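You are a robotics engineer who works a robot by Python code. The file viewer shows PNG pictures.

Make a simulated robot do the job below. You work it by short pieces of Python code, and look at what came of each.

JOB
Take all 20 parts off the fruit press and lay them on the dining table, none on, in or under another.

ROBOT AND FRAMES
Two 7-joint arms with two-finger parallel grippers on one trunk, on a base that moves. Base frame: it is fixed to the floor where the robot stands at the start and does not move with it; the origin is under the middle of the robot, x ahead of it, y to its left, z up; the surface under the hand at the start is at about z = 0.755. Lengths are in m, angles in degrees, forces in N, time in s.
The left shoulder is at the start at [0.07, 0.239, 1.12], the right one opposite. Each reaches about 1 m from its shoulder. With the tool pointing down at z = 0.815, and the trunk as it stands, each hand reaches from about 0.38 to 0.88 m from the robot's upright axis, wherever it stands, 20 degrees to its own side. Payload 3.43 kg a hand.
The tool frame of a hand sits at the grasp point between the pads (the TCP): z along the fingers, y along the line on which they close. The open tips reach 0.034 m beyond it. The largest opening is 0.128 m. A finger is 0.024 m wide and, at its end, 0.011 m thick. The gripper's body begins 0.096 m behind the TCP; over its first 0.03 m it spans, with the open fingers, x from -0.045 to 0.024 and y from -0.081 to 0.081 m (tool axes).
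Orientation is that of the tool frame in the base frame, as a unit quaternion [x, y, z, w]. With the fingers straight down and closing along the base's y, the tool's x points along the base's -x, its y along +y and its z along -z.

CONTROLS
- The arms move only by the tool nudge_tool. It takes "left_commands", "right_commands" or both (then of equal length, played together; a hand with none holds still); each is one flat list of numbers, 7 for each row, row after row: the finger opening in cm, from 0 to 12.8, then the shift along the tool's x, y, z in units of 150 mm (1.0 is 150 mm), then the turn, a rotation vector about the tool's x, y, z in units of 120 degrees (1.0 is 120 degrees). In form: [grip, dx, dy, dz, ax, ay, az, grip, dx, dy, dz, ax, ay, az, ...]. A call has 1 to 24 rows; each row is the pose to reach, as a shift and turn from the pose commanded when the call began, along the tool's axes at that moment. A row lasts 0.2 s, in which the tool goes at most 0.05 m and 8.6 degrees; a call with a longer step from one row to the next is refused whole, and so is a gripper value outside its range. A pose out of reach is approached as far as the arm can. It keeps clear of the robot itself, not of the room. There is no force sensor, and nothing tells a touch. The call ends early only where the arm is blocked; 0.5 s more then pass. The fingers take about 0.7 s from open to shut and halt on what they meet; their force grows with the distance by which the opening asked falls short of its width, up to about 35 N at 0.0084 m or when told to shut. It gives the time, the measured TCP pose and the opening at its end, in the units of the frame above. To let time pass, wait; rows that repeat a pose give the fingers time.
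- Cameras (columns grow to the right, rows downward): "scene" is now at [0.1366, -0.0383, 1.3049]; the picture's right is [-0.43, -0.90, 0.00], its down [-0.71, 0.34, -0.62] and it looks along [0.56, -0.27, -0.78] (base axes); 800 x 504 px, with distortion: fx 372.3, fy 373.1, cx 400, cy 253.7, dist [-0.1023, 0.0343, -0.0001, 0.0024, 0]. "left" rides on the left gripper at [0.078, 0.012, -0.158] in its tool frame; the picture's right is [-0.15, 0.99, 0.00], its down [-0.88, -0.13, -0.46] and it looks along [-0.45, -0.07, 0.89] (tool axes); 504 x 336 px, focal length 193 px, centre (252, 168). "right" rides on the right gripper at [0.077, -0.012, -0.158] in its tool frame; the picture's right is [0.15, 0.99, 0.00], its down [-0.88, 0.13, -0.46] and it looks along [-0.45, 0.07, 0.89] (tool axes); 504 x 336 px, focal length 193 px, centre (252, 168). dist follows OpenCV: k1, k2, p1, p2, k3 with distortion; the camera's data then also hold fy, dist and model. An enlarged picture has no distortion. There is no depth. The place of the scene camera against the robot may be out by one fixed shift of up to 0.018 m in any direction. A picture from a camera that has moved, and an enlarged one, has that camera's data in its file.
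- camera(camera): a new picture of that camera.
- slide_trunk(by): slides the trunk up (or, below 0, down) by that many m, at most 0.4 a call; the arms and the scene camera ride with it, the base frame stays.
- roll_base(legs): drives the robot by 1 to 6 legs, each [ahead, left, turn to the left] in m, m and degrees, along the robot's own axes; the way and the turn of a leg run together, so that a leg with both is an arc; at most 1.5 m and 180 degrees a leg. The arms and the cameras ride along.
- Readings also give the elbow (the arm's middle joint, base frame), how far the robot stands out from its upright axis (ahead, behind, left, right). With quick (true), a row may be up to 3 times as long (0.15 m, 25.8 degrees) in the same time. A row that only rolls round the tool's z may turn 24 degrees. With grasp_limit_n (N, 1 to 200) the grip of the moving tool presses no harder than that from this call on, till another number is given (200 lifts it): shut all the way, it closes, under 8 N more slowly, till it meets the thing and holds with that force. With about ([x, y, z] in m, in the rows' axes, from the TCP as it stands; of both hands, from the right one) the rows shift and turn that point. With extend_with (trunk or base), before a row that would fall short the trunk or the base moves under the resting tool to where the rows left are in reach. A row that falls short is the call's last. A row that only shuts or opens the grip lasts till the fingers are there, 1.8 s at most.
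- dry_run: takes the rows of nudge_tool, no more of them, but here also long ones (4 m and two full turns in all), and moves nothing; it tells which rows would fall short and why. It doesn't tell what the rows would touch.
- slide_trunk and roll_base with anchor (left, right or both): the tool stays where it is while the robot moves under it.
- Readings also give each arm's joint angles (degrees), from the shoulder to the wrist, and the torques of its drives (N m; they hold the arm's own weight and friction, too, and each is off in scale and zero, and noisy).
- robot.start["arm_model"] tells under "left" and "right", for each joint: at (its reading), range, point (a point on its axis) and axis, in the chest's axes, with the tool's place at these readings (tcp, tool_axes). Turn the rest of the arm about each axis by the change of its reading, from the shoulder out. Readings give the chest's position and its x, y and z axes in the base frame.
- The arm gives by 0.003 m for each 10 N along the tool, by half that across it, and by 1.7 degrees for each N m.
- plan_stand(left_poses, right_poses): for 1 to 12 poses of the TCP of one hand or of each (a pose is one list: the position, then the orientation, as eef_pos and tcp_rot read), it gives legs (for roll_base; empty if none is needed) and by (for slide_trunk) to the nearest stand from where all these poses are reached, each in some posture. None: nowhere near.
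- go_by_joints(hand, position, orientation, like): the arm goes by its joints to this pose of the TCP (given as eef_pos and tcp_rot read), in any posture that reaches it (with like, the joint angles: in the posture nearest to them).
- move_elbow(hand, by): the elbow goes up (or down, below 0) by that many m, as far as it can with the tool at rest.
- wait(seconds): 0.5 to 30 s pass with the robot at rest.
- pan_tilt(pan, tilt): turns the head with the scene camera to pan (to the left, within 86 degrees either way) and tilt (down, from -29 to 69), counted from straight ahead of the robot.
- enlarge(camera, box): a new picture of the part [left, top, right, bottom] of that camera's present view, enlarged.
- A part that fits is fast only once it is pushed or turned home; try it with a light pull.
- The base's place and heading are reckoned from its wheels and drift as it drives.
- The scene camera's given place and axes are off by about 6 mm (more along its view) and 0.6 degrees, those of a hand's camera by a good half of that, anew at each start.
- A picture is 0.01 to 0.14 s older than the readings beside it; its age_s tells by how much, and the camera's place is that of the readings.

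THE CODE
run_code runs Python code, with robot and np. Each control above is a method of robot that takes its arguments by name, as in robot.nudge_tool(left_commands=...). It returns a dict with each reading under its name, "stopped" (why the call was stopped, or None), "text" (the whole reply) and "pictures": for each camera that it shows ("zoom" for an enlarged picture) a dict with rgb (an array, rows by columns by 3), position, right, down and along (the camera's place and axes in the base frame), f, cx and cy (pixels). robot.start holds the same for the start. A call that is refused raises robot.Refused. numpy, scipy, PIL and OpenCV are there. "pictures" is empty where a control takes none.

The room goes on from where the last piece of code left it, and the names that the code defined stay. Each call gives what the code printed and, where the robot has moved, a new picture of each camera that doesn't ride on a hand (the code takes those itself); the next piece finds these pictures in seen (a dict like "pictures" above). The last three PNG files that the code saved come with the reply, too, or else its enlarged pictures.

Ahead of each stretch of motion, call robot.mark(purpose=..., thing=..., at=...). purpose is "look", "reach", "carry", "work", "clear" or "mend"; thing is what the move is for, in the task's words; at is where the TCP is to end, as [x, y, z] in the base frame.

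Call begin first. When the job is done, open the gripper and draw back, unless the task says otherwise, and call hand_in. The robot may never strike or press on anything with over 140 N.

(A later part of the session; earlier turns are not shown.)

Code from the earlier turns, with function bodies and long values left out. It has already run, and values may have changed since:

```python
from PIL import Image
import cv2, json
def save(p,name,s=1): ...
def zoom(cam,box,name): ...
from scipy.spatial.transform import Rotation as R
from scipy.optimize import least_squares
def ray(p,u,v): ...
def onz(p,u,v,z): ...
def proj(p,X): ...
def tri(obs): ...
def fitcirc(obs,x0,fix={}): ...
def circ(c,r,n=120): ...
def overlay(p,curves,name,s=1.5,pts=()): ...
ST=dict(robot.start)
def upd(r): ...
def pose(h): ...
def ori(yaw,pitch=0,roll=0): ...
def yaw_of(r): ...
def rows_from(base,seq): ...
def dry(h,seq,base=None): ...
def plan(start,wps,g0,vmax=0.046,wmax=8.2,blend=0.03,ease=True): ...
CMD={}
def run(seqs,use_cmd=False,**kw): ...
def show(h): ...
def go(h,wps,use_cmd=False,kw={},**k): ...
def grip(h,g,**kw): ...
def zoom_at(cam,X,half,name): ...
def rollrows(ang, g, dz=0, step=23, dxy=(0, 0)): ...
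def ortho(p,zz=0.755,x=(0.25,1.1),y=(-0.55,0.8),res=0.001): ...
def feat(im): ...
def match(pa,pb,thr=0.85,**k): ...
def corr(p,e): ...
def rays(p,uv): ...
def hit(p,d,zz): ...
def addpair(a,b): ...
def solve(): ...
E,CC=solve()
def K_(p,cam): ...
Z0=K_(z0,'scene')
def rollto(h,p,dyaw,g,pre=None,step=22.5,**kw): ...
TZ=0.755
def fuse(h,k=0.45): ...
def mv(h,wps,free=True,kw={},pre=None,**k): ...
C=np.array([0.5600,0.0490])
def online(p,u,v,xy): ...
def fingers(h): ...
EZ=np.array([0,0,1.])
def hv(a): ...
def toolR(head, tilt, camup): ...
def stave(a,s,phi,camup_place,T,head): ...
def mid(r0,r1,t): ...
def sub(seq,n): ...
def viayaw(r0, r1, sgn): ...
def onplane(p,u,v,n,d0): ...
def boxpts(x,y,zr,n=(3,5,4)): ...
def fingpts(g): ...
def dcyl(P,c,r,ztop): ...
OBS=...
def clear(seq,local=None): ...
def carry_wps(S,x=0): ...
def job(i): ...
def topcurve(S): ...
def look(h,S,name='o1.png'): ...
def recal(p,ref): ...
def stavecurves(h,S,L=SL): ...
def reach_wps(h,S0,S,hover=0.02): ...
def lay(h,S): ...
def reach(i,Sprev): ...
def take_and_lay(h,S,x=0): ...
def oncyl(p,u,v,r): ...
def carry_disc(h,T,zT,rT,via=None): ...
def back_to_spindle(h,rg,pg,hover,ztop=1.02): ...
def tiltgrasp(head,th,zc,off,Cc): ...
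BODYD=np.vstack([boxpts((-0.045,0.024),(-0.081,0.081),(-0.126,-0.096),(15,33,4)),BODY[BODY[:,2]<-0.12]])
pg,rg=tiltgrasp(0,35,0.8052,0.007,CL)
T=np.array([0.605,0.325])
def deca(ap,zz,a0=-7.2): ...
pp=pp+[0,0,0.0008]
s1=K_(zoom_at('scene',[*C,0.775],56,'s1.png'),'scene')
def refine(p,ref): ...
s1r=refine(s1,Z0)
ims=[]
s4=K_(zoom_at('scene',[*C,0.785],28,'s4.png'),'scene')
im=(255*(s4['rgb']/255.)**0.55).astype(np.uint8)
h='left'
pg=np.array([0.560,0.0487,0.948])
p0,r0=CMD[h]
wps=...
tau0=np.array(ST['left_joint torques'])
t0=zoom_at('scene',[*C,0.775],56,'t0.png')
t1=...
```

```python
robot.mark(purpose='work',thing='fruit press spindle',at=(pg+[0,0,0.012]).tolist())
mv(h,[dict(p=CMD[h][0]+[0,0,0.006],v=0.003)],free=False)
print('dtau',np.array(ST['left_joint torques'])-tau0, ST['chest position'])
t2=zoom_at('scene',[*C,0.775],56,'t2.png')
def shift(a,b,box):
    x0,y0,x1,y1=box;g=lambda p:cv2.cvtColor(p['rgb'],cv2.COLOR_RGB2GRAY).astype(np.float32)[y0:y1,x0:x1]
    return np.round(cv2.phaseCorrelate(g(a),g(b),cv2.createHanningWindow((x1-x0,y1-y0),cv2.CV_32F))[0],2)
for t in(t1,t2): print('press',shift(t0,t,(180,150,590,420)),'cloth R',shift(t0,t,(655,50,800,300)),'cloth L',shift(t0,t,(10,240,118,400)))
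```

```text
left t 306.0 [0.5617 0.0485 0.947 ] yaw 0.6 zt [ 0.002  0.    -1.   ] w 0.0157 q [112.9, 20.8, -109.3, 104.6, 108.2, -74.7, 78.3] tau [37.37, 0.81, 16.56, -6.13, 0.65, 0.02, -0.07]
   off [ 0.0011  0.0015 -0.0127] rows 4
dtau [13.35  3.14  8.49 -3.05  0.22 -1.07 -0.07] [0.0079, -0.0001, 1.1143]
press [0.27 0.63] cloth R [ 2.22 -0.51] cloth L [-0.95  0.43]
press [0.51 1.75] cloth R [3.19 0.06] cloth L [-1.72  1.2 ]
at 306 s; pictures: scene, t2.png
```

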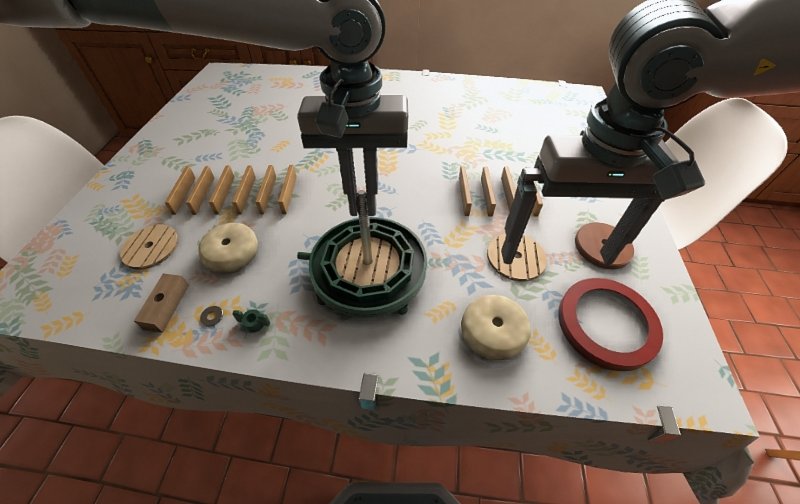

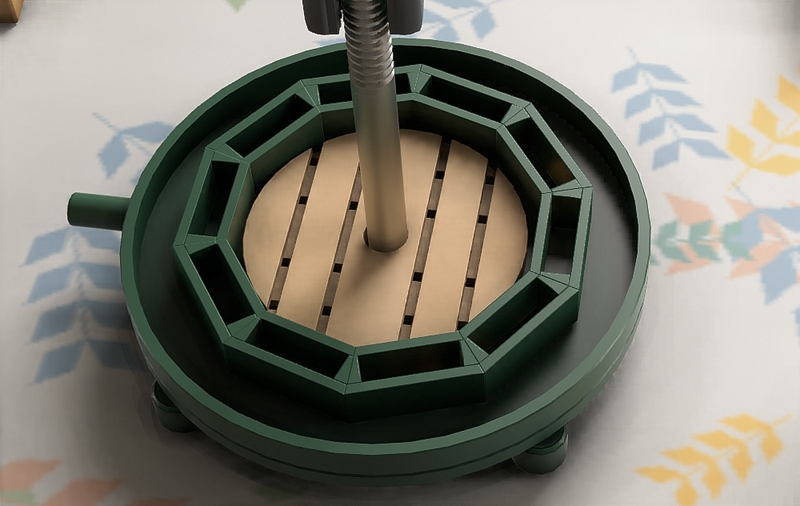

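```python
robot.mark(purpose='work',thing='fruit press spindle',at=(pg+[-0.007,0,0.012]).tolist())
tau1=np.array(ST['left_joint torques'])
mv(h,[dict(p=CMD[h][0]+[-0.007,0,0.0],v=0.003)],free=False)
print('dtau',np.array(ST['left_joint torques'])-tau1, ST['chest position'])
t3=zoom_at('scene',[*C,0.775],56,'t3.png')
for t in(t3,): print('press',shift(t2,t,(180,150,590,420)),'top',shift(t2,t,(300,0,440,90)),'cloth R',shift(t2,t,(655,50,800,300)),'cloth L',shift(t2,t,(10,240,118,400)))
print(t2['cx'],t2['cy'],t3['cx'],t3['cy'])
```

```text
left t 307.1 [0.5557 0.0478 0.9498] yaw 0.3 zt [ 0.  0. -1.] w 0.0157 q [113.2, 20.9, -109.1, 105.6, 108.2, -74.7, 79.0] tau [38.12, 0.32, 16.14, -5.83, 0.4, -0.41, 0.05]
   off [ 0.0021  0.0008 -0.0099] rows 4
dtau [ 0.75 -0.49 -0.42  0.3  -0.25 -0.43  0.12] [0.0082, -0.0004, 1.1146]
press [ 2.77 11.38] top [ 2.84 10.39] cloth R [0.43 0.76] cloth L [3.6  0.68]
530.6 201.5 532.3 201.7
at 307 s; pictures: scene, t3.png
```

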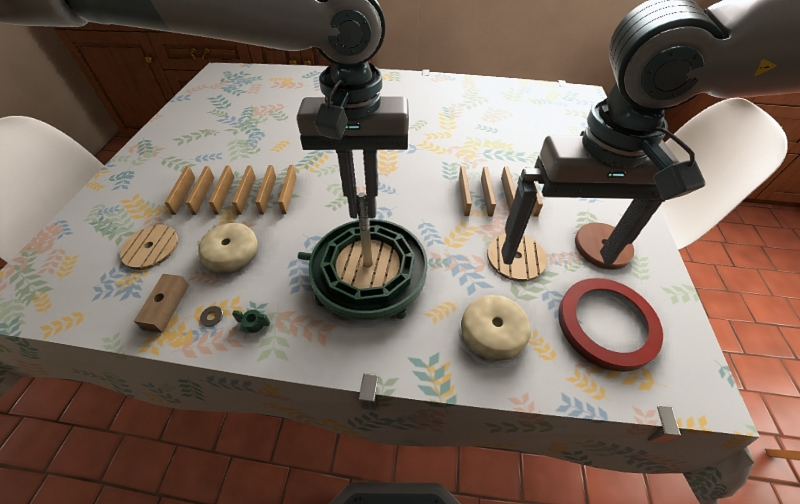

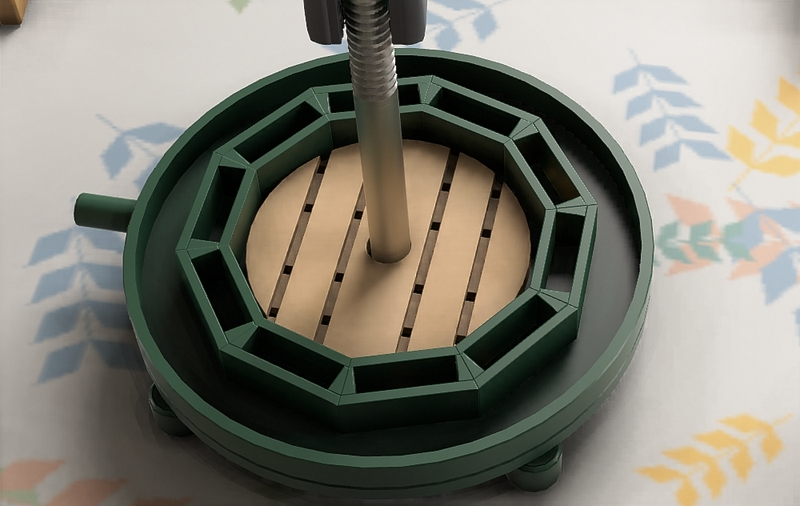

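```python
robot.mark(purpose='work',thing='fruit press spindle',at=[0.5606,0.0487,0.947])
pc=CMD[h][0]
mv(h,[dict(p=pc+[0.005,0,0],v=0.003,b=0),dict(p=pc+[0.005,0,-0.012],v=0.004)],free=False)
grip(h,0.045);fuse(h)
u1=K_(zoom_at('scene',[*C,0.775],56,'u1.png'),'scene')
u2=K_(zoom_at('right',[*C,0.775],45,'u2.png'),'right')
u3=K_(zoom_at('scene',[0.42,0.06,0.755],60,'u3.png'),'scene')
```

```text
left t 308.6 [0.5579 0.0477 0.9491] yaw 0.3 zt [ 0.  0. -1.] w 0.0156 q [112.6, 20.8, -109.0, 104.6, 108.2, -75.0, 78.2] tau [25.92, 0.08, 8.0, -5.38, -1.37, 0.71, 0.15]
   off [-0.0007  0.0007  0.0014] rows 6
left t 310.0 [0.5583 0.0501 0.9464] yaw 0.3 zt [-0.002 -0.    -1.   ] w 0.0451 q [112.4, 20.9, -109.2, 104.7, 108.0, -74.9, 78.2] tau [24.32, -1.19, 6.96, -2.91, 0.23, 0.1, 0.14]
at 310 s; pictures: scene, u1.png, u2.png, u3.png
```

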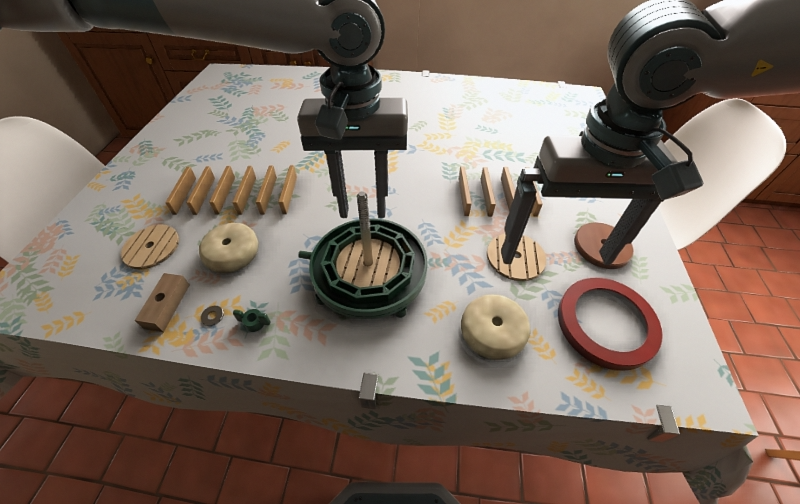

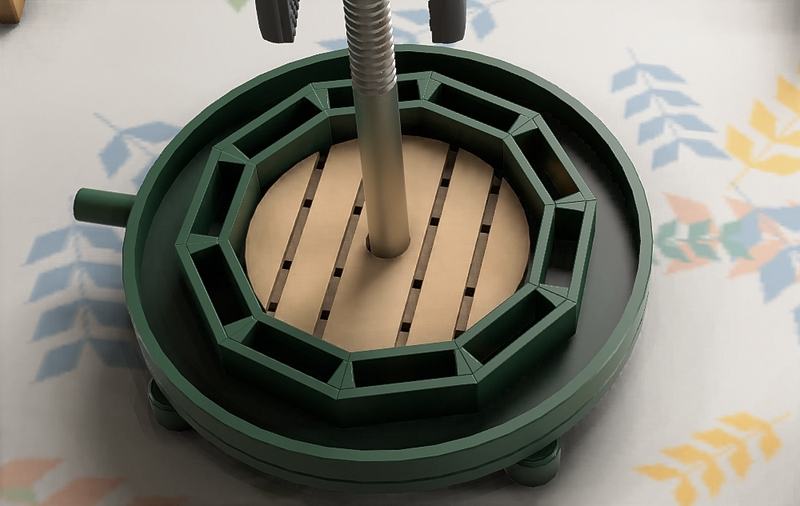

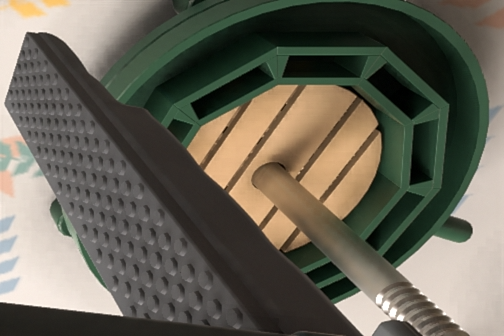

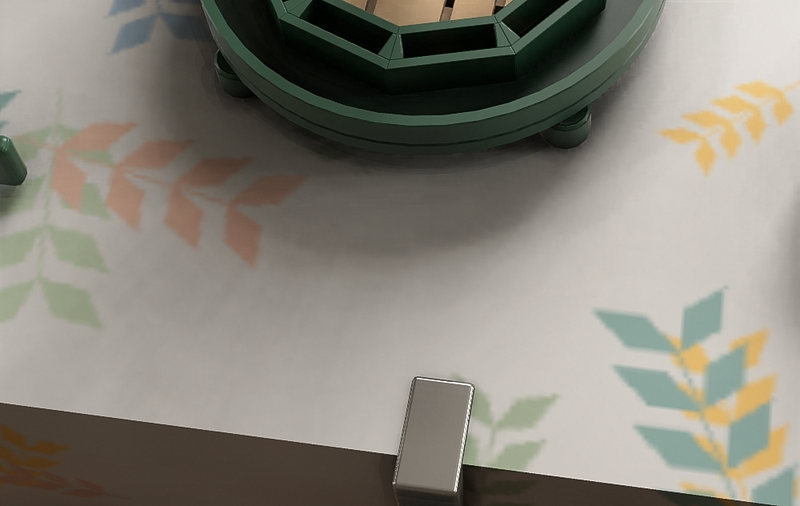

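```python
ringv=[(340,390),(475,377),(577,303),(596,201),(536,112),(431,70),(312,83),(210,147),(175,243),(221,343)]
P=np.array([onz(u1,*q,0.802) for q in ringv]);C1=P.mean(0)[:2]
ang=np.degrees(np.arctan2(P[:,1]-C1[1],P[:,0]-C1[0]));print(C1,np.linalg.norm(P[:,:2]-C1,axis=1),(ang+18)%36-18)
YAW1=np.mean((ang+18)%36-18)
rim=[(122,270),(653,245),(400,44),(380,456),(180,385),(590,385),(200,115),(580,110)]
print(fitcirc([(u1,*q) for q in rim],[*C1,0.8,0.106],fix={'x':C1[0],'y':C1[1]}))
def oncyl2(p,u,v,r,c):
    o,d=ray(p,u,v);a=d[:2]@d[:2];b=2*(o[:2]-c)@d[:2];cc=(o[:2]-c)@(o[:2]-c)-r*r
    return o+d*(-b-np.sqrt(b*b-4*a*cc))/(2*a)
for q in[(380,456),(380,481),(380,492)]: print(q,oncyl2(u1,*q,0.1055,C1))
for q in[(535,485),(180,431),(562,462),(148,400)]:
    X=onz(u1,*q,0.755);d=X[:2]-C1;print('foot',X,np.linalg.norm(d),np.degrees(np.arctan2(d[1],d[0])))
e1,e2=onz(u3,0,403,0.755),onz(u3,780,504,0.755);t=(e1-e2)[:2]/np.linalg.norm((e1-e2)[:2]);print('edge',e1,e2,np.degrees(np.arctan2(t[1],t[0])),'dist',np.cross(C1-e2[:2],t))
print('clip',onz(u3,414,378,0.759),onz(u3,474,384,0.759),onz(u3,394,484,0.759))
cur=[circ([*C1,0.797],0.1055),circ([*C1,0.775],0.1055)]+[circ(np.array([*C1,zz])+0.1*hv(YAW1+a),0.01) for a in(135,225) for zz in(0.755,0.765)]
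overlay(u1,cur,'o1.png',1.5)
uf=K_(zoom_at('scene',[0.48,-0.01,0.765],20,'uf.png'),'scene');uf2=dict(uf);uf2['rgb']=(255*(uf['rgb']/255.)**0.55).astype(np.uint8);overlay(uf2,cur,'o2.png',1.2)
```

```text
[0.5567 0.0473] [0.08   0.0814 0.0838 0.083  0.0823 0.0829 0.0821 0.0837 0.083  0.0829] [ -9.0784  -9.4564  -9.8255 -10.5198  -8.9627  -9.3331  -9.6738  -8.5645  -9.5872  -8.8146]
(array([0.5567, 0.0473, 0.7944, 0.1038]), np.float64(0.0022334698588247354))
(380, 456) [0.4512 0.0438 0.8005]
(380, 481) [0.4512 0.0449 0.7828]
(380, 492) [0.4512 0.0454 0.7747]
foot [ 0.4657 -0.0116  0.755 ] 0.10831256000155653 -147.0888182023071
foot [0.4882 0.127  0.755 ] 0.10509743923291594 130.6488161293901
foot [ 0.4759 -0.0219  0.755 ] 0.10638953712138594 -139.4163077431937
foot [0.5022 0.1416 0.755 ] 0.10891452041163291 119.97412546197462
edge [0.356  0.1993 0.755 ] [ 0.322  -0.0882  0.755 ] 83.24366844434046 dist 0.21712080909450604
clip [0.3653 0.0456 0.759 ] [0.3632 0.023  0.759 ] [0.3265 0.0501 0.759 ]
at 310 s; pictures: o1.png, uf.png, o2.png
```

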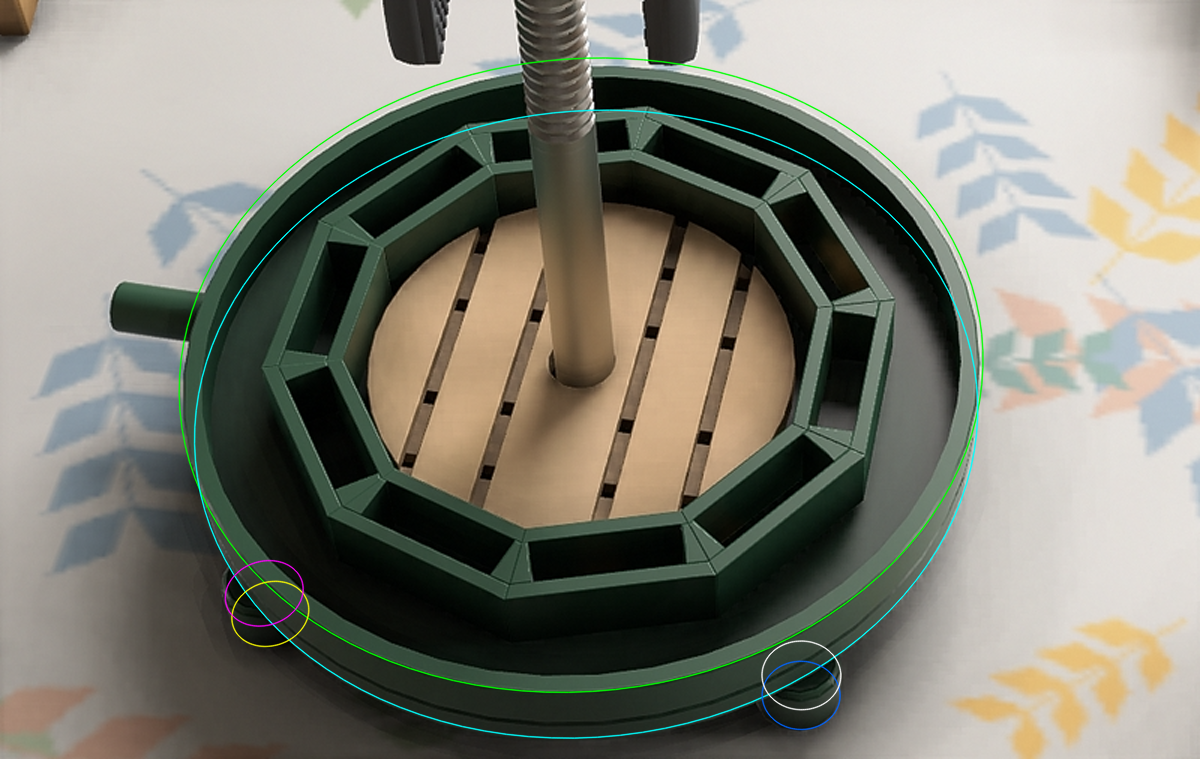

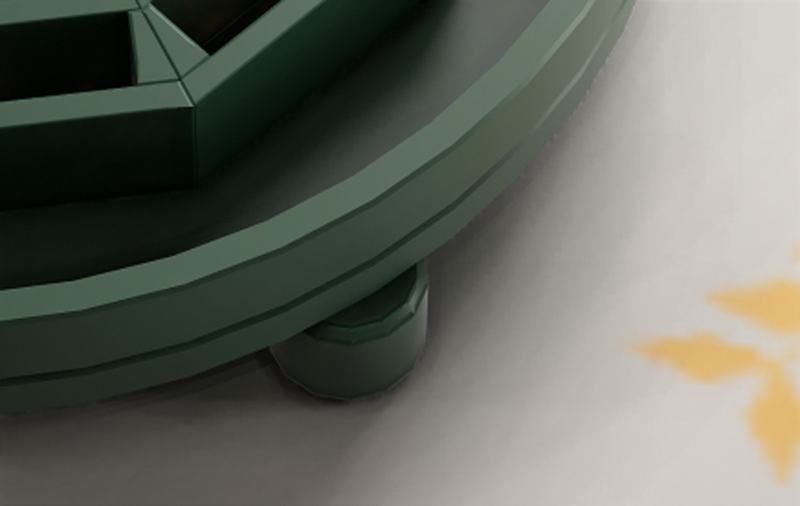

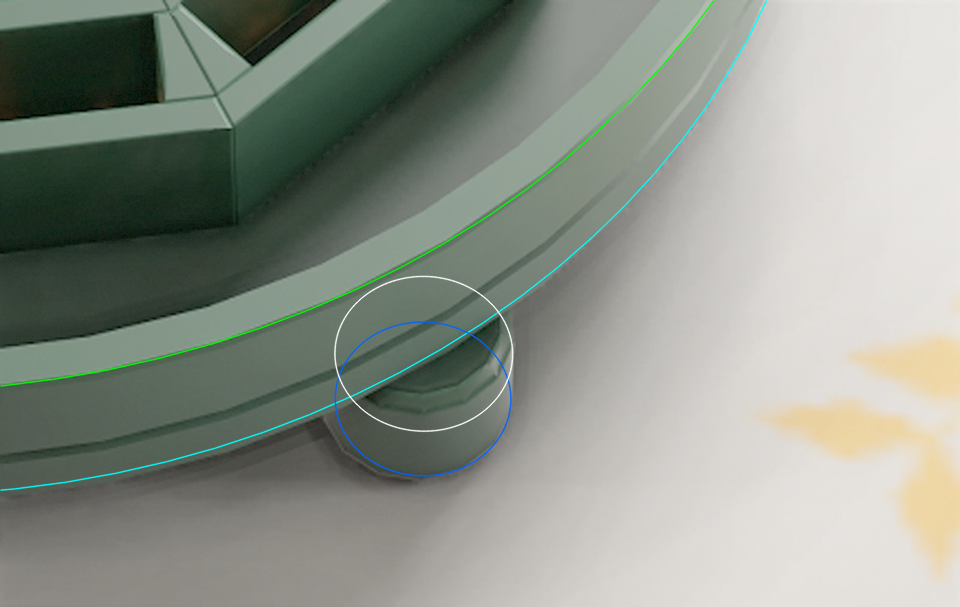

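```python
def press_pose(th,C_=None,yaw=None):
    C_=C1 if C_ is None else C_;yaw=YAW1 if yaw is None else yaw
    a=hv(180+yaw);b=np.cross(EZ,a);Rm=R.from_rotvec(b*np.radians(th))
    piv=[np.array([0.0807,0]),np.array([0.1045,0.019]),np.array([0.1045,0.041])]
    t12=np.degrees(np.arctan2(0.019,0.1045-0.0807));k=0 if th<t12 else (1 if th<90 else 2)
    s=0.0807+sum(np.linalg.norm(piv[i+1]-piv[i]) for i in range(k))
    O=np.array([*C_,TZ])+s*a-Rm.apply(piv[k][0]*a+piv[k][1]*EZ)
    return O,Rm
GH=0.171;GT=0.010
def hand1(th,phi):
    O,Rm=press_pose(th);r=toolR(YAW1,phi,False)
    return O+Rm.apply([0,0,GH])-GT*r.as_matrix()[:,2],r
def hand2(th,s,el=20,back=0):
    # s: height of the rack's middle above the feet; the hand comes from the right
    O,Rm=press_pose(th);r=toolR(YAW1+90,90-el,False);zt=r.as_matrix()[:,2]
    return O+Rm.apply(np.array([0,0,s])-(0.016+back)*zt),Rm*r
for th in(0,20,40,60,75,90,110,120,135,145): print(th,hand1(th,min(th,80))[0],hand2(th,0.115)[0])
for dx,dy in((-0.18,0),(-0.22,0),(-0.25,0),(-0.22,-0.06)):
    for pm in(70,80,90):
        sh=np.array([-dx,-dy,0])
        seq=[(hand1(th,min(th,pm))[0]+sh,hand1(th,min(th,pm))[1],0.016) for th in [0,10,20,30,40,50,60,70,80,90,100,110,120,130,140,148,130,110,90,75]]
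        print(dx,dy,pm,dry('left',seq,CMD['left'])['text'][:210])
```

```text
0 [0.5567 0.0473 0.936 ] [0.5542 0.0325 0.8755]
20 [0.4908 0.0582 0.9527] [0.5088 0.04   0.8958]
40 [0.4232 0.0693 0.9463] [0.4592 0.0482 0.8999]
60 [0.3601 0.0798 0.9265] [0.4094 0.0564 0.8962]
75 [0.3193 0.0865 0.8979] [0.3745 0.0622 0.8822]
90 [0.2873 0.0918 0.8612] [0.3444 0.0671 0.8595]
110 [0.2598 0.0963 0.8105] [0.3139 0.0722 0.826 ]
120 [0.2529 0.0975 0.7822] [0.3034 0.0739 0.8058]
135 [0.252  0.0976 0.7387] [0.2945 0.0754 0.7727]
145 [0.2575 0.0967 0.7102] [0.2934 0.0756 0.7498]
-0.18 0 70 left hand would fall short: row 7, 8, 9, 10, 11, 12, 13, 14, 15, 16, 17, 18, 19, 20 (row 7: joint 4 at its end (1 is at the shoulder); short by 0.009 m and 3.0 degrees; the last pose is in reach with the trunk 
-0.18 0 80 left hand would fall short: row 7, 8, 9, 10, 11, 12, 13, 14, 15, 16, 17, 18, 19, 20 (row 7: joint 4 at its end (1 is at the shoulder); short by 0.009 m and 3.0 degrees; the last pose is in reach with the trunk 
-0.18 0 90 left hand would fall short: row 7, 8, 9, 10, 11, 12, 13, 14, 15, 16, 17, 18, 19, 20 (row 7: joint 4 at its end (1 is at the shoulder); short by 0.009 m and 3.0 degrees; the last pose is in reach with the trunk 
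-0.22 0 70 left hand would fall short: row 9, 10, 11, 12, 19, 20 (row 9: joint 4 at its end (1 is at the shoulder); short by 0.029 m and 0.0 degrees; the last pose is in reach with the trunk moved by 0.05 m; with extend_w
-0.22 0 80 every row is in reach
-0.22 0 90 every row is in reach
-0.25 0 70 every row is in reach
-0.25 0 80 every row is in reach
-0.25 0 90 every row is in reach
-0.22 -0.06 70 left hand would fall short: row 8, 9, 10, 11, 12, 13, 14, 15, 18, 19, 20 (row 8: joint 4 at its end (1 is at the shoulder); short by 0.025 m and 7.0 degrees; the last pose is in reach with the trunk moved by 0.
-0.22 -0.06 80 left hand would fall short: row 8, 9, 10, 11, 12, 13, 14, 19, 20 (row 8: joint 4 at its end (1 is at the shoulder); short by 0.025 m and 7.0 degrees; the last pose is in reach with the trunk moved by 0.05 m; wi
-0.22 -0.06 90 left hand would fall short: row 8, 9, 10, 11, 12, 13, 14, 20 (row 8: joint 4 at its end (1 is at the shoulder); short by 0.025 m and 7.0 degrees; the last pose is in reach with the trunk moved by 0.05 m; with e
at 310 s; pictures: scene
```

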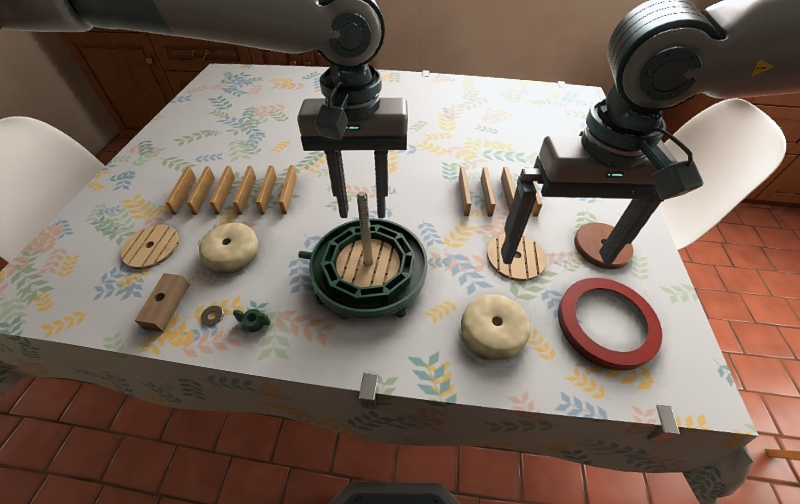

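```python
def hand1s(th,el,cu,gh=0.178,gt=0.012):
    O,Rm=press_pose(th);r=toolR(YAW1-90,90-el,cu)
    return O+Rm.apply(np.array([0,0,gh])-gt*r.as_matrix()[:,2]),Rm*r
res={}
for dx in(-0.12,-0.17,-0.22):
    for el in(20,35,50):
        for cu in(True,False):
            sh=np.array([-dx,0,0]);p0,r0=CMD['left'];p1,r1=hand1s(0,el,cu)
            seq=[(p0+(p1+sh-p0)*t,mid(r0,r1,t),0.04) for t in(1/3,2/3)]+[(hand1s(th,el,cu)[0]+sh,hand1s(th,el,cu)[1],0.016) for th in [0,12,24,36,48,60,72,84,96,108,120,130,140,148,130,110,90,70,50,25,0]]
            print(dx,el,cu,dry('left',seq,CMD['left'])['text'][:170])
```

```text
-0.12 20 True every row is in reach
-0.12 20 False left hand would fall short: row 13, 14, 15, 16, 17, 18 (row 13: joint 7 at its end (1 is at the shoulder); short by 0.035 m and 14.0 degrees; another posture of the arm r
-0.12 35 True every row is in reach
-0.12 35 False every row is in reach
-0.12 50 True left hand would fall short: row 8, 9, 10, 11, 12, 13, 14, 20, 21, 22, 23 (row 8: joint 4, 7 at its end (1 is at the shoulder); short by 0.02 m and 6.0 degrees; another po
-0.12 50 False left hand would fall short: row 8, 9, 10, 11, 12, 13, 14, 20, 21, 22, 23 (row 8: joint 4 at its end (1 is at the shoulder); short by 0.021 m and 6.0 degrees; another post
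-0.17 20 True every row is in reach
-0.17 20 False left hand would fall short: row 13, 14, 15, 16, 17, 18 (row 13: joint 7 at its end (1 is at the shoulder); short by 0.036 m and 14.0 degrees; another posture of the arm r
-0.17 35 True every row is in reach
-0.17 35 False every row is in reach
-0.17 50 True every row is in reach
-0.17 50 False every row is in reach
-0.22 20 True every row is in reach
-0.22 20 False left hand would fall short: row 12, 13, 14, 15, 16, 17, 18 (row 12: joint 7 at its end (1 is at the shoulder); short by 0.003 m and 1.0 degrees; another posture of the ar
-0.22 35 True every row is in reach
-0.22 35 False every row is in reach
-0.22 50 True every row is in reach
-0.22 50 False every row is in reach
at 310 s; pictures: scene
```

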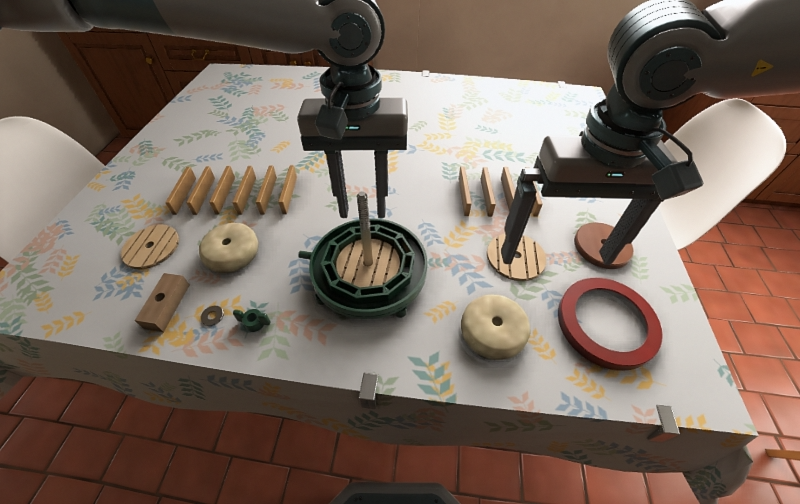

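```python
EDGE_N=hv(173.24);EDGE_D=np.dot(np.array([*C1,0]),EDGE_N)+0.2171
def dtable(P):
    a=P@EDGE_N-EDGE_D;b=P[:,2]-TZ
    return np.where((a>0)&(b>0),np.hypot(a,b),np.maximum(a,b)).min()
BODY2=np.vstack([BODYD,boxpts((-0.075,-0.045),(-0.04,0.04),(-0.175,-0.125))])
def clear2(p,r,g):
    o=[]
    for Lp in(BODY2,fingpts(g)):
        P=p+r.apply(Lp);o.append(min([dcyl(P,*x) for x in OBS[3:6]+OBS[7:]]+[dtable(P)]))
    return np.round(np.array(o)*1000)
for th in(0,30,60,80,90,100,110,120,130,140,148): print(th,hand1s(th,35,True)[0],clear2(*hand1s(th,35,True),0.016),clear2(*hand2(th,0.10,42),0.128) if th<=90 else '')
dx=-0.17;sh=np.array([-dx,0,0])
p0,r0=CMD['left'];p1,r1=hand1s(0,35,True)
L=[(p0+(p1+sh-p0)*t,mid(r0,r1,t),0.04) for t in(1/3,2/3)]+[(hand1s(th,35,True)[0]+sh,hand1s(th,35,True)[1],0.016) for th in [0,25,50,78,78,78,78,78,78,65,52,39,26,13,0]]
from scipy.spatial import cKDTree
for el in(35,42):
  for s in(0.09,0.145):
    q0,s0=CMD['right'];q1,s1_=hand2(78,s,el,0.09)
    Rr=[(q0,s0,0.128)]*6+[(q0+(q1+sh-q0)*t,mid(s0,s1_,t),0.128) for t in(1/3,2/3,1)]+[(hand2(78,s,el,b)[0]+sh,s1_,0.128) for b in(0.04,0)]+[(hand2(th,s,el)[0]+sh,hand2(th,s,el)[1],0.112) for th in(65,52,39,26,13,0)]
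    r=robot.dry_run(left_commands=rows_from(CMD['left'],L),right_commands=rows_from(CMD['right'],Rr))
    A=L[-1][0]+L[-1][1].apply(np.vstack([BODY2,fingpts(0.016)]));B=Rr[-1][0]+Rr[-1][1].apply(np.vstack([BODY2,fingpts(0.128)]))
    print(el,s,'gap %.3f'%cKDTree(A).query(B)[0].min(),r['text'][:300])
ims=[ortho(p,0.0,(-1.0,0.6),(-1.0,1.0),0.004)[0] for p in(CC['L2'],CC['L0'],CC['R0'],CC['S0'])]
for im in ims:
    cv2.circle(im,(250,150),75,(0,255,0),1);cv2.circle(im,(250,192),75,(255,255,0),1)
Image.fromarray(np.vstack([np.hstack(ims[:2]),np.hstack(ims[2:])])).save('floor.png')
```

```text
0 [0.5583 0.057  0.9399] [174. 156.] [88. 79.]
30 [0.4564 0.0738 0.9555] [150. 166.] [94. 71.]
60 [0.3584 0.09   0.9284] [118. 141.] [88. 56.]
80 [0.3053 0.0988 0.8867] [ 86. 105.] [56. 33.]
90 [0.2849 0.1022 0.8595] [76. 88.] [43. 20.]
100 [0.2692 0.1048 0.8329] [74. 76.] 
110 [0.2582 0.1066 0.804 ] [71. 67.] 
120 [0.2524 0.1075 0.7736] [63. 61.] 
130 [0.2519 0.1076 0.7426] [50. 59.] 
140 [0.2567 0.1068 0.712 ] [33. 55.] 
148 [0.2642 0.1056 0.6884] [16. 48.] 
35 0.09 gap 0.044 right hand would fall short: row 7, 8, 9, 10, 11, 12, 13 (row 7: joint 4 at its end (1 is at the shoulder); short by 0.016 m and 10.0 degrees; another posture of the arm reaches the last pose; with extend_with the robot looks for a place from which the rows are in reach)
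35 0.145 gap 0.038 right hand would fall short: row 7, 8, 9, 10, 11, 12, 13 (row 7: joint 4 at its end (1 is at the shoulder); short by 0.025 m and 15.0 degrees; another posture of the arm reaches the last pose; with extend_with the robot looks for a place from which the rows are in reach)
42 0.09 gap 0.037 right hand would fall short: row 7, 8, 9, 10, 11, 12, 13, 14 (row 7: joint 4 at its end (1 is at the shoulder); short by 0.013 m and 8.0 degrees; another posture of the arm reaches the last pose; with extend_with the robot looks for a place from which the rows are in reach)
42 0.145 gap 0.038 right hand would fall short: row 7, 8, 9, 10, 11, 12, 13 (row 7: joint 4 at its end (1 is at the shoulder); short by 0.023 m and 13.0 degrees; another posture of the arm reaches the last pose; with extend_with the robot looks for a place from which the rows are in reach)
at 310 s; pictures: scene, floor.png
```

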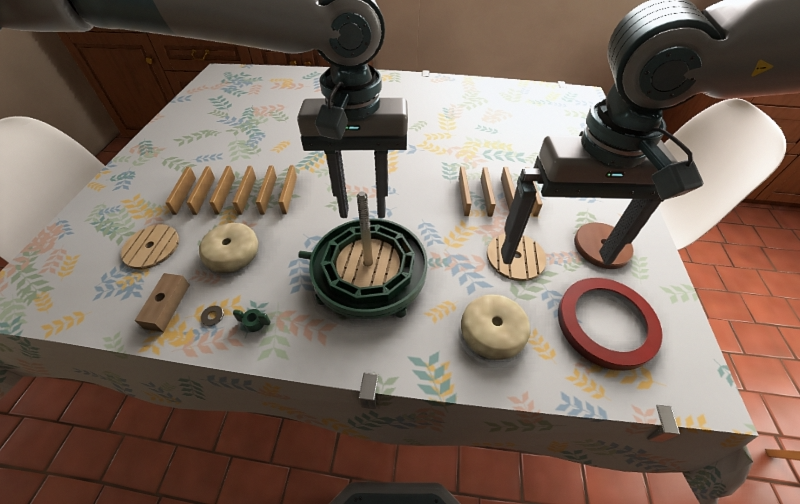

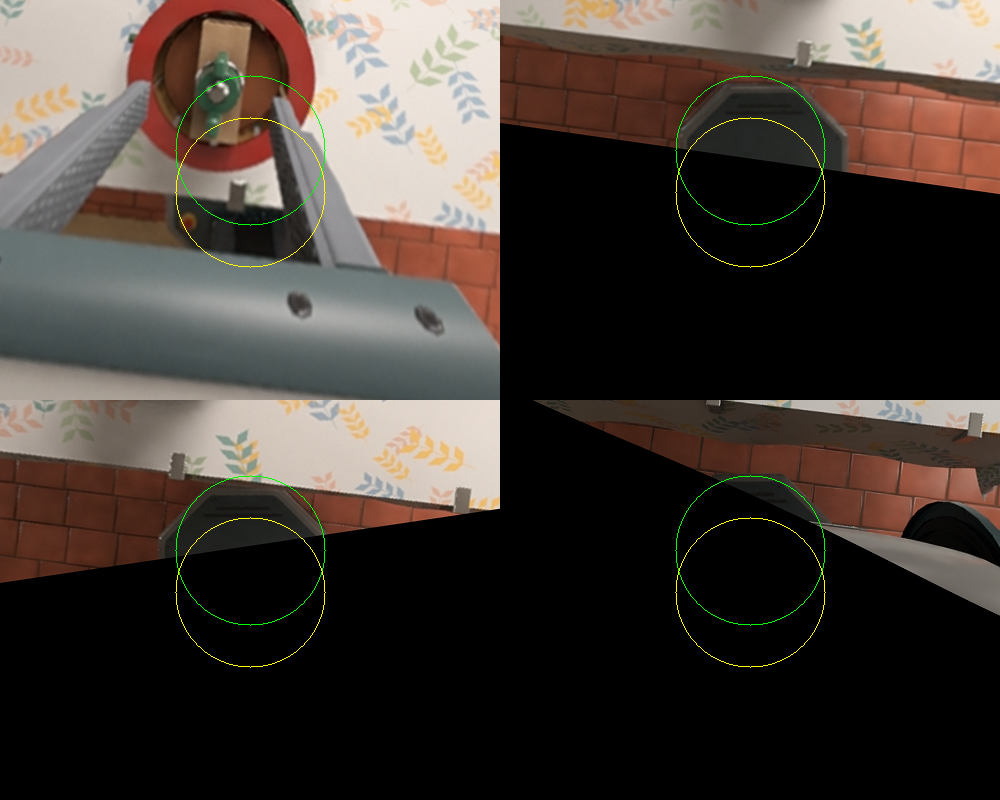

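```python
robot.mark(purpose='look',thing='floor behind the robot',at=CMD['left'][0].tolist())
upd(robot.pan_tilt(pan=86,tilt=55));V1=robot.camera(camera='scene')['pictures']['scene'];save(V1,'v1.png')
upd(robot.pan_tilt(pan=-86,tilt=55));V2=robot.camera(camera='scene')['pictures']['scene'];save(V2,'v2.png')
upd(robot.pan_tilt(pan=5,tilt=50))
ims=[ortho(p,0.0,(-1.2,0.6),(-1.2,1.2),0.004)[0] for p in(V1,V2)]
for im in ims:
    cv2.circle(im,(300,150),75,(0,255,0),1);cv2.circle(im,(300,205),75,(255,255,0),1)
Image.fromarray(np.hstack(ims)).save('floor.png')
```

```text
at 317 s; pictures: scene, v1.png, v2.png, floor.png
```

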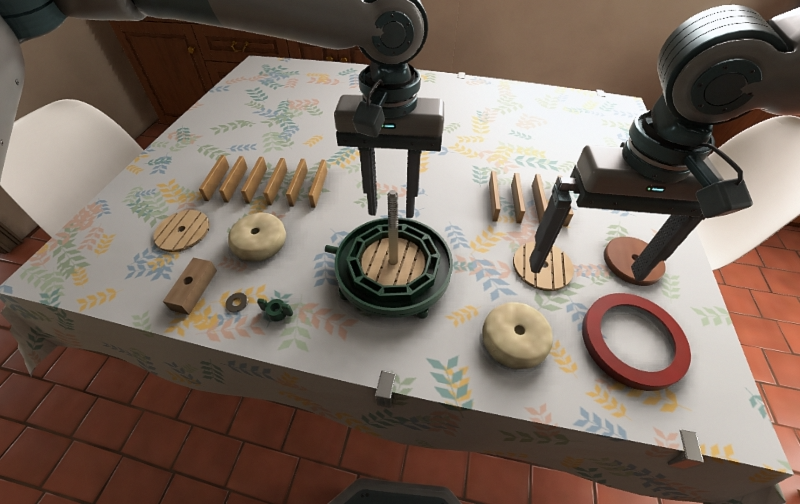

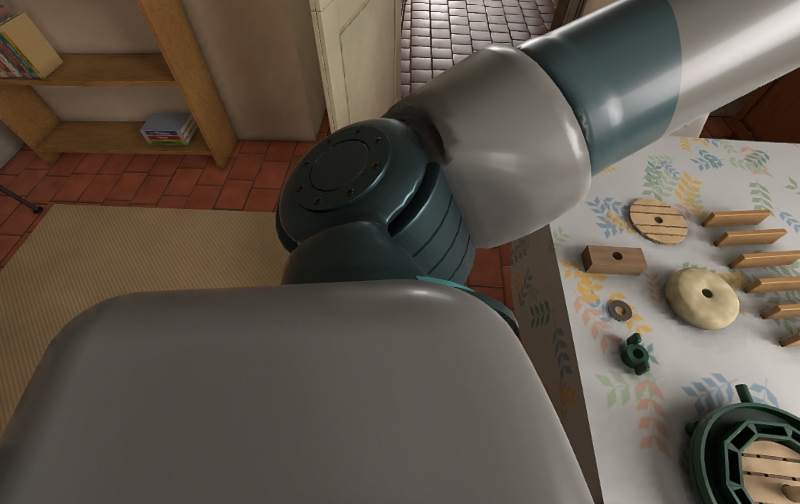

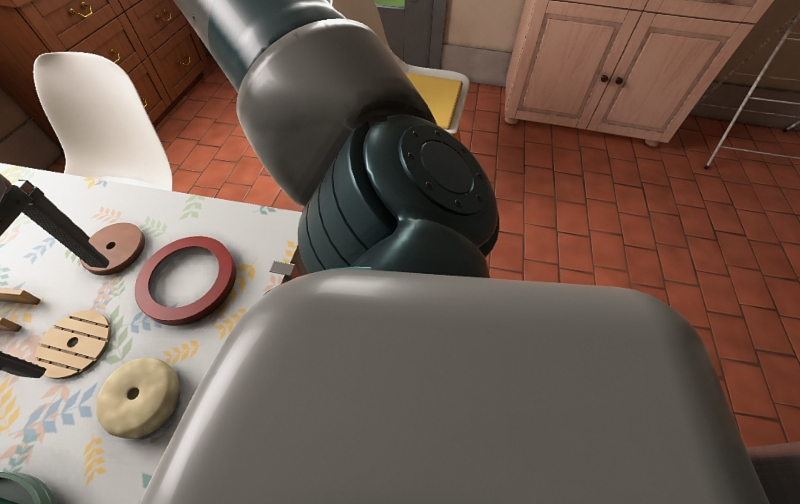

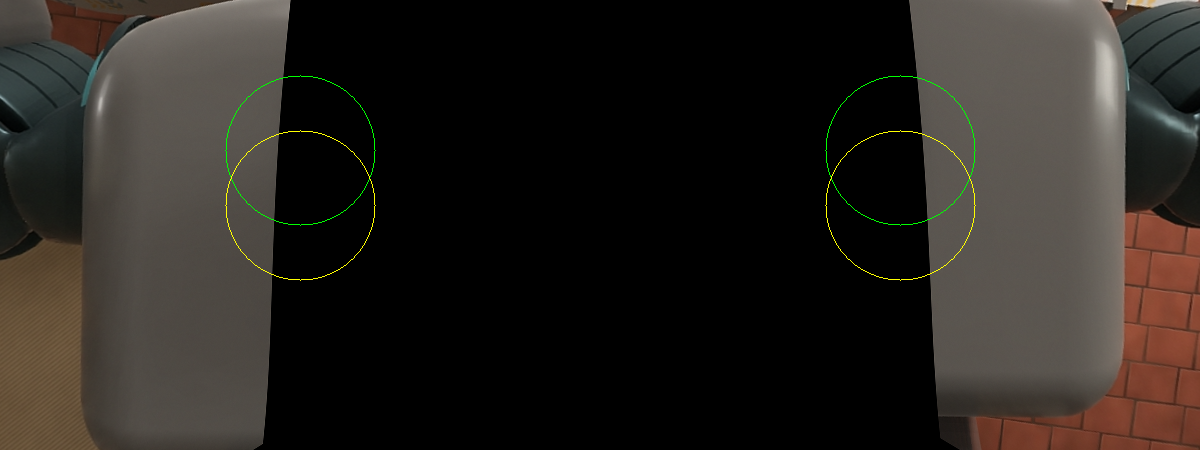

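```python
def laypose(T,head,el):
    r=toolR(head,90-el,False);return np.array([*T,TZ+0.005])-0.016*r.as_matrix()[:,2],r
for dx,dz in((-0.20,0),(-0.20,0.08),(-0.24,0),(-0.24,0.06)):
    sh=np.array([-dx,0,-dz]);p0,r0=CMD['left'];p1,r1=hand1s(0,35,True)
    L=[(p0+(p1+sh-p0)*t,mid(r0,r1,t),0.04) for t in(1/3,2/3)]+[(hand1s(th,35,True)[0]+sh,hand1s(th,35,True)[1],0.016) for th in [0,35,70,105,142,105,74,74,74,74,74,60,45,30,15,0]]
    for el,s in((42,0.145),(42,0.09)):
        q0,s0=CMD['right'];q1,s1_=hand2(74,s,el,0.075)
        Rr=[(q0,s0,0.128)]*8+[(q0+(q1+sh-q0)*t,mid(s0,s1_,t),0.128) for t in(1/3,2/3,1)]+[(hand2(74,s,el,b)[0]+sh,s1_,0.128) for b in(0.04,0)]+[(hand2(th,s,el)[0]+sh,hand2(th,s,el)[1],0.112) for th in(60,45,30,15,0)]
        Lx=L+[(L[-1][0]+[0,0.15,0.08],L[-1][1],0.05)]*4
        pl,rl=laypose((0.74,-0.045),40,el)
        Rr+=[Rr[-1],(hand2(0,0.23,el)[0]+sh,Rr[-1][1],0.112),(pl+sh+[0,0,0.15],rl,0.112),(pl+sh,rl,0.112)]
        r=robot.dry_run(left_commands=rows_from(CMD['left'],Lx),right_commands=rows_from(CMD['right'],Rr))
        print(dx,dz,el,s,r['text'][:330])
```

```text
-0.2 0 42 0.145 right hand would fall short: row 9, 10, 11, 12, 13, 14, 21, 22 (row 9: joint 4 at its end (1 is at the shoulder); short by 0.01 m and 6.0 degrees; another posture of the arm reaches the last pose; with extend_with the robot looks for a place from which the rows are in reach)
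-0.2 0 42 0.09 right hand would fall short: row 10, 11, 12, 13, 14, 15, 21, 22 (row 10: joint 4 at its end (1 is at the shoulder); short by 0.078 m and 41.0 degrees; another posture of the arm reaches the last pose; with extend_with the robot looks for a place from which the rows are in reach)
-0.2 0.08 42 0.145 right hand would fall short: row 9, 10, 11, 12, 13, 14, 15, 16, 21, 22 (row 9: joint 4 at its end (1 is at the shoulder); short by 0.013 m and 7.0 degrees; the last pose is in reach with the trunk moved by -0.05 m; with extend_with the robot looks for a place from which the rows are in reach)
-0.2 0.08 42 0.09 right hand would fall short: row 10, 11, 12, 13, 14, 15, 16, 17, 21, 22 (row 10: joint 4 at its end (1 is at the shoulder); short by 0.087 m and 41.0 degrees; the last pose is in reach with the trunk moved by -0.05 m; with extend_with the robot looks for a place from which the rows are in reach)
-0.24 0 42 0.145 left hand would fall short: row 19, 20, 21, 22 (row 19: the arm is stretched; short by 0.032 m and 0.0 degrees; no clear posture reaches the last pose from here; it does with the base 0.1 m ahead and 0.0 to the left; it does with the tool turned by [-3.0, -17.0, 25.0] degrees about the base axes; with extend_with the robot looks
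-0.24 0 42 0.09 left hand would fall short: row 19, 20, 21, 22 (row 19: the arm is stretched; short by 0.032 m and 0.0 degrees; no clear posture reaches the last pose from here; it does with the base 0.1 m ahead and 0.0 to the left; it does with the tool turned by [-3.0, -17.0, 25.0] degrees about the base axes; with extend_with the robot looks
-0.24 0.06 42 0.145 left hand would fall short: row 19, 20, 21, 22 (row 19: the arm is stretched; short by 0.032 m and 0.0 degrees; no clear posture reaches the last pose from here; it does with the base 0.1 m ahead and 0.0 to the left; it does with the tool turned by [-3.0, -17.0, 25.0] degrees about the base axes; with extend_with the robot looks
-0.24 0.06 42 0.09 left hand would fall short: row 19, 20, 21, 22 (row 19: the arm is stretched; short by 0.032 m and 0.0 degrees; no clear posture reaches the last pose from here; it does with the base 0.1 m ahead and 0.0 to the left; it does with the tool turned by [-3.0, -17.0, 25.0] degrees about the base axes; with extend_with the robot looks
at 317 s; pictures: scene
```

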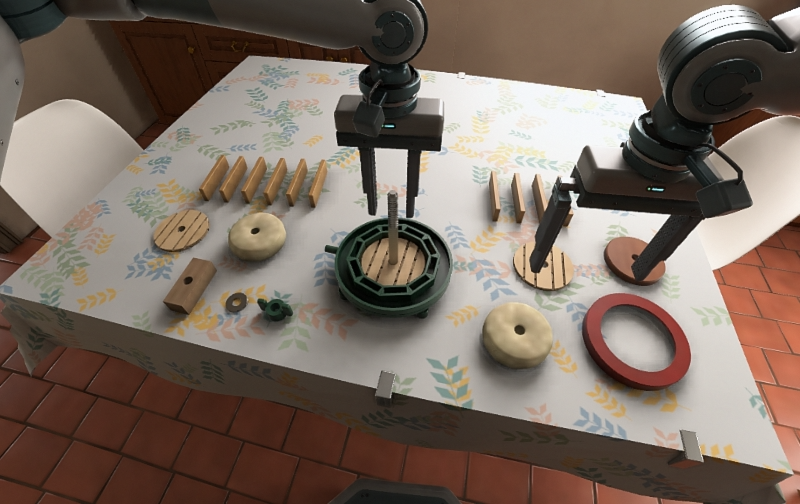

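```python
def hand2(th,s,el=42,back=0):
    O,Rm=press_pose(th);r=toolR(YAW1+90,90-el,True);zt=r.as_matrix()[:,2]
    return O+Rm.apply(np.array([0,0,s])-(0.021+back)*zt),Rm*r
def laypose(T,head,el):
    r=toolR(head,90-el,True);return np.array([*T,TZ+0.005])-0.021*r.as_matrix()[:,2],r
for dx,dz in((-0.17,0),(-0.20,0),(-0.23,0),(-0.20,0.06)):
    sh=np.array([-dx,0,-dz]);p0,r0=CMD['left'];p1,r1=hand1s(0,35,True)
    L=[(p0+(p1+sh-p0)*t,mid(r0,r1,t),0.04) for t in(1/3,2/3)]+[(hand1s(th,35,True)[0]+sh,hand1s(th,35,True)[1],0.016) for th in [0,35,70,105,142,105,74,74,74,74,74,60,45,30,15,0]]
    for el,s in((42,0.145),(42,0.09)):
        q0,s0=CMD['right'];q1,s1_=hand2(74,s,el,0.075)
        Rr=[(q0,s0,0.128)]*8+[(q0+(q1+sh-q0)*t,mid(s0,s1_,t),0.128) for t in(1/3,2/3,1)]+[(hand2(74,s,el,b)[0]+sh,s1_,0.128) for b in(0.04,0)]+[(hand2(th,s,el)[0]+sh,hand2(th,s,el)[1],0.112) for th in(60,45,30,15,0)]
        Lx=L+[(L[-1][0]+[-0.05,0.15,0.05],L[-1][1],0.05)]*4
        pl,rl=laypose((0.74,-0.045),40,el)
        Rr+=[Rr[-1],(hand2(0,0.23,el)[0]+sh,Rr[-1][1],0.112),(pl+sh+[0,0,0.15],rl,0.112),(pl+sh,rl,0.112)]
        r=robot.dry_run(left_commands=rows_from(CMD['left'],Lx),right_commands=rows_from(CMD['right'],Rr))
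        print(dx,dz,el,s,r['text'][:250])
AM=robot.start['arm_model']
def fk(h,q):
    m=AM[h];Rr=R.identity();t=np.zeros(3);pts=[]
    for i in range(7):
        pt=Rr.apply(m['point'][i])+t;ax=Rr.apply(m['axis'][i]);pts.append(pt)
        Ri=R.from_rotvec(ax/np.linalg.norm(ax)*np.radians(q[i]-m['at'][i]));t=Ri.apply(t-pt)+pt;Rr=Ri*Rr
    return Rr.apply(m['tcp'])+t,Rr*R.from_matrix(np.array(m['tool_axes']).T),np.array(pts)
def ikpath(h,poses,q0,chest):
    rg_=np.array(AM[h]['range']);midq=rg_.mean(1);half=(rg_[:,1]-rg_[:,0])/2;q=np.array(q0,float);out=[]
    for p,r in poses:
        qp=q.copy()
        def res(x):
            pp_,rr,_=fk(h,x);return np.concatenate([(pp_+chest-p)*300,(r.inv()*rr).as_rotvec()*60,(x-qp)/60,((x-midq)/half)**5*0.5])
        s=least_squares(res,np.clip(q,rg_[:,0]+1e-3,rg_[:,1]-1e-3),bounds=(rg_[:,0],rg_[:,1]));q=s.x
        out.append((q.round(0),round(float(np.abs(s.fun[:6]).max()),2),(fk(h,q)[2][3]+chest).round(2)))
    return out
chest=np.array([0.005-0.2,0,1.118]);p0,r0=CMD['left'];p1,r1=hand1s(0,35,True)
for o in ikpath('left',[(p0+[-0.2,0,0]+(p1-p0+[0.2,0,0])*t,mid(r0,r1,t)) for t in(.25,.5,.75)]+[hand1s(th,35,True) for th in range(0,141,20)],ST['left_joint angles'],chest): print(o)
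q0,s0=CMD['right'];q1,s1_=hand2(74,0.12,42,0.075)
for o in ikpath('right',[(q0+[-0.2,0,0]+(q1-q0+[0.2,0,0])*t,mid(s0,s1_,t)) for t in(.25,.5,.75,1)]+[hand2(th,0.12) for th in(74,55,37,18,0)],ST['right_joint angles'],chest): print(o)
```

```text
-0.17 0 42 0.145 right hand would fall short: row 10, 11, 12, 13, 14 (row 10: joint 4 at its end (1 is at the shoulder); short by 0.048 m and 19.0 degrees; another posture of the arm reaches the last pose; with extend_with the robot looks for a place from which the r
-0.17 0 42 0.09 right hand would fall short: row 11 (row 11: joint 4 at its end (1 is at the shoulder); short by 0.08 m and 32.0 degrees; another posture of the arm reaches the last pose; with extend_with the robot looks for a place from which the rows are in reach)
-0.2 0 42 0.145 right hand would fall short: row 10, 11, 12, 13, 14 (row 10: joint 4 at its end (1 is at the shoulder); short by 0.027 m and 11.0 degrees; another posture of the arm reaches the last pose; with extend_with the robot looks for a place from which the r
-0.2 0 42 0.09 every row is in reach
-0.23 0 42 0.145 right hand would fall short: row 11, 22 (row 11: joint 4 at its end (1 is at the shoulder); short by 0.062 m and 24.0 degrees; the last pose is in reach with the trunk moved by -0.05 m; with extend_with the robot looks for a place from which the rows
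-0.23 0 42 0.09 right hand would fall short: row 22 (row 22: the arm is stretched; short by 0.032 m and 0.0 degrees; the last pose is in reach with the trunk moved by -0.05 m; with extend_with the robot looks for a place from which the rows are in reach)
-0.2 0.06 42 0.145 right hand would fall short: row 10, 11 (row 10: joint 4 at its end (1 is at the shoulder); short by 0.022 m and 8.0 degrees; another posture of the arm reaches the last pose; with extend_with the robot looks for a place from which the rows are in re
-0.2 0.06 42 0.09 every row is in reach
(array([ 105.,   23., -106.,   89.,  119.,  -76.,   78.]), 0.01, array([0.27, 0.38, 1.22]))
(array([  98.,   24., -101.,   74.,  128.,  -77.,   82.]), 0.01, array([0.27, 0.38, 1.17]))
(array([ 92.,  24., -95.,  61., 136., -77.,  89.]), 0.0, array([0.28, 0.38, 1.13]))
(array([ 86.,  23., -89.,  51., 141., -74.,  99.]), 0.0, array([0.28, 0.38, 1.09]))
(array([ 84.,  40., -85.,  86., 130., -50.,  99.]), 0.02, array([0.22, 0.49, 1.08]))
(array([ 79.,  51., -86., 109., 116., -30.,  97.]), 0.01, array([0.16, 0.55, 1.07]))
(array([ 70.,  59., -87., 124.,  90., -11.,  99.]), 0.06, array([0.11, 0.59, 1.04]))
(array([ 57.,  63., -89., 128.,  90.,   8.,  69.]), 0.1, array([0.06, 0.6 , 1.  ]))
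(array([ 51.,  60., -99., 122.,  63.,  30.,  68.]), 0.02, array([0.05, 0.6 , 0.96]))
(array([  43.,   53., -101.,  107.,   46.,   50.,   62.]), 0.01, array([0.06, 0.56, 0.91]))
(array([  39.,   43., -100.,   85.,   35.,   70.,   55.]), 0.01, array([0.08, 0.51, 0.85]))
(array([ 113.,   51., -110.,  134.,  -87.,   59.,  -85.]), 0.02, array([ 0.14, -0.56,  1.22]))
(array([  97.,   53., -101.,  141., -117.,   49.,  -55.]), 0.03, array([ 0.15, -0.56,  1.15]))
(array([  68.,   48.,  -84.,  144., -155.,   55.,  -29.]), 0.9, array([ 0.16, -0.54,  1.01]))
(array([   5.,    4.,  -27.,  141., -164.,   64.,  -81.]), 0.18, array([-0.06, -0.26,  0.69]))
(array([   8.,   -5.,  -25.,  129., -164.,   61.,  -90.]), 0.03, array([-0.04, -0.19,  0.7 ]))
(array([  22.,   -6.,  -20.,  124., -158.,   81.,  -74.]), 0.01, array([ 0.06, -0.18,  0.74]))
(array([  33.,   -5.,  -17.,  112., -147.,   90.,  -61.]), 0.01, array([ 0.13, -0.2 ,  0.78]))
(array([  44.,   -3.,  -14.,   93., -136.,   95.,  -53.]), 0.01, array([ 0.19, -0.21,  0.83]))
(array([  54.,   -2.,  -13.,   70., -127.,   96.,  -50.]), 0.01, array([ 0.23, -0.21,  0.89]))
at 317 s; pictures: scene
```

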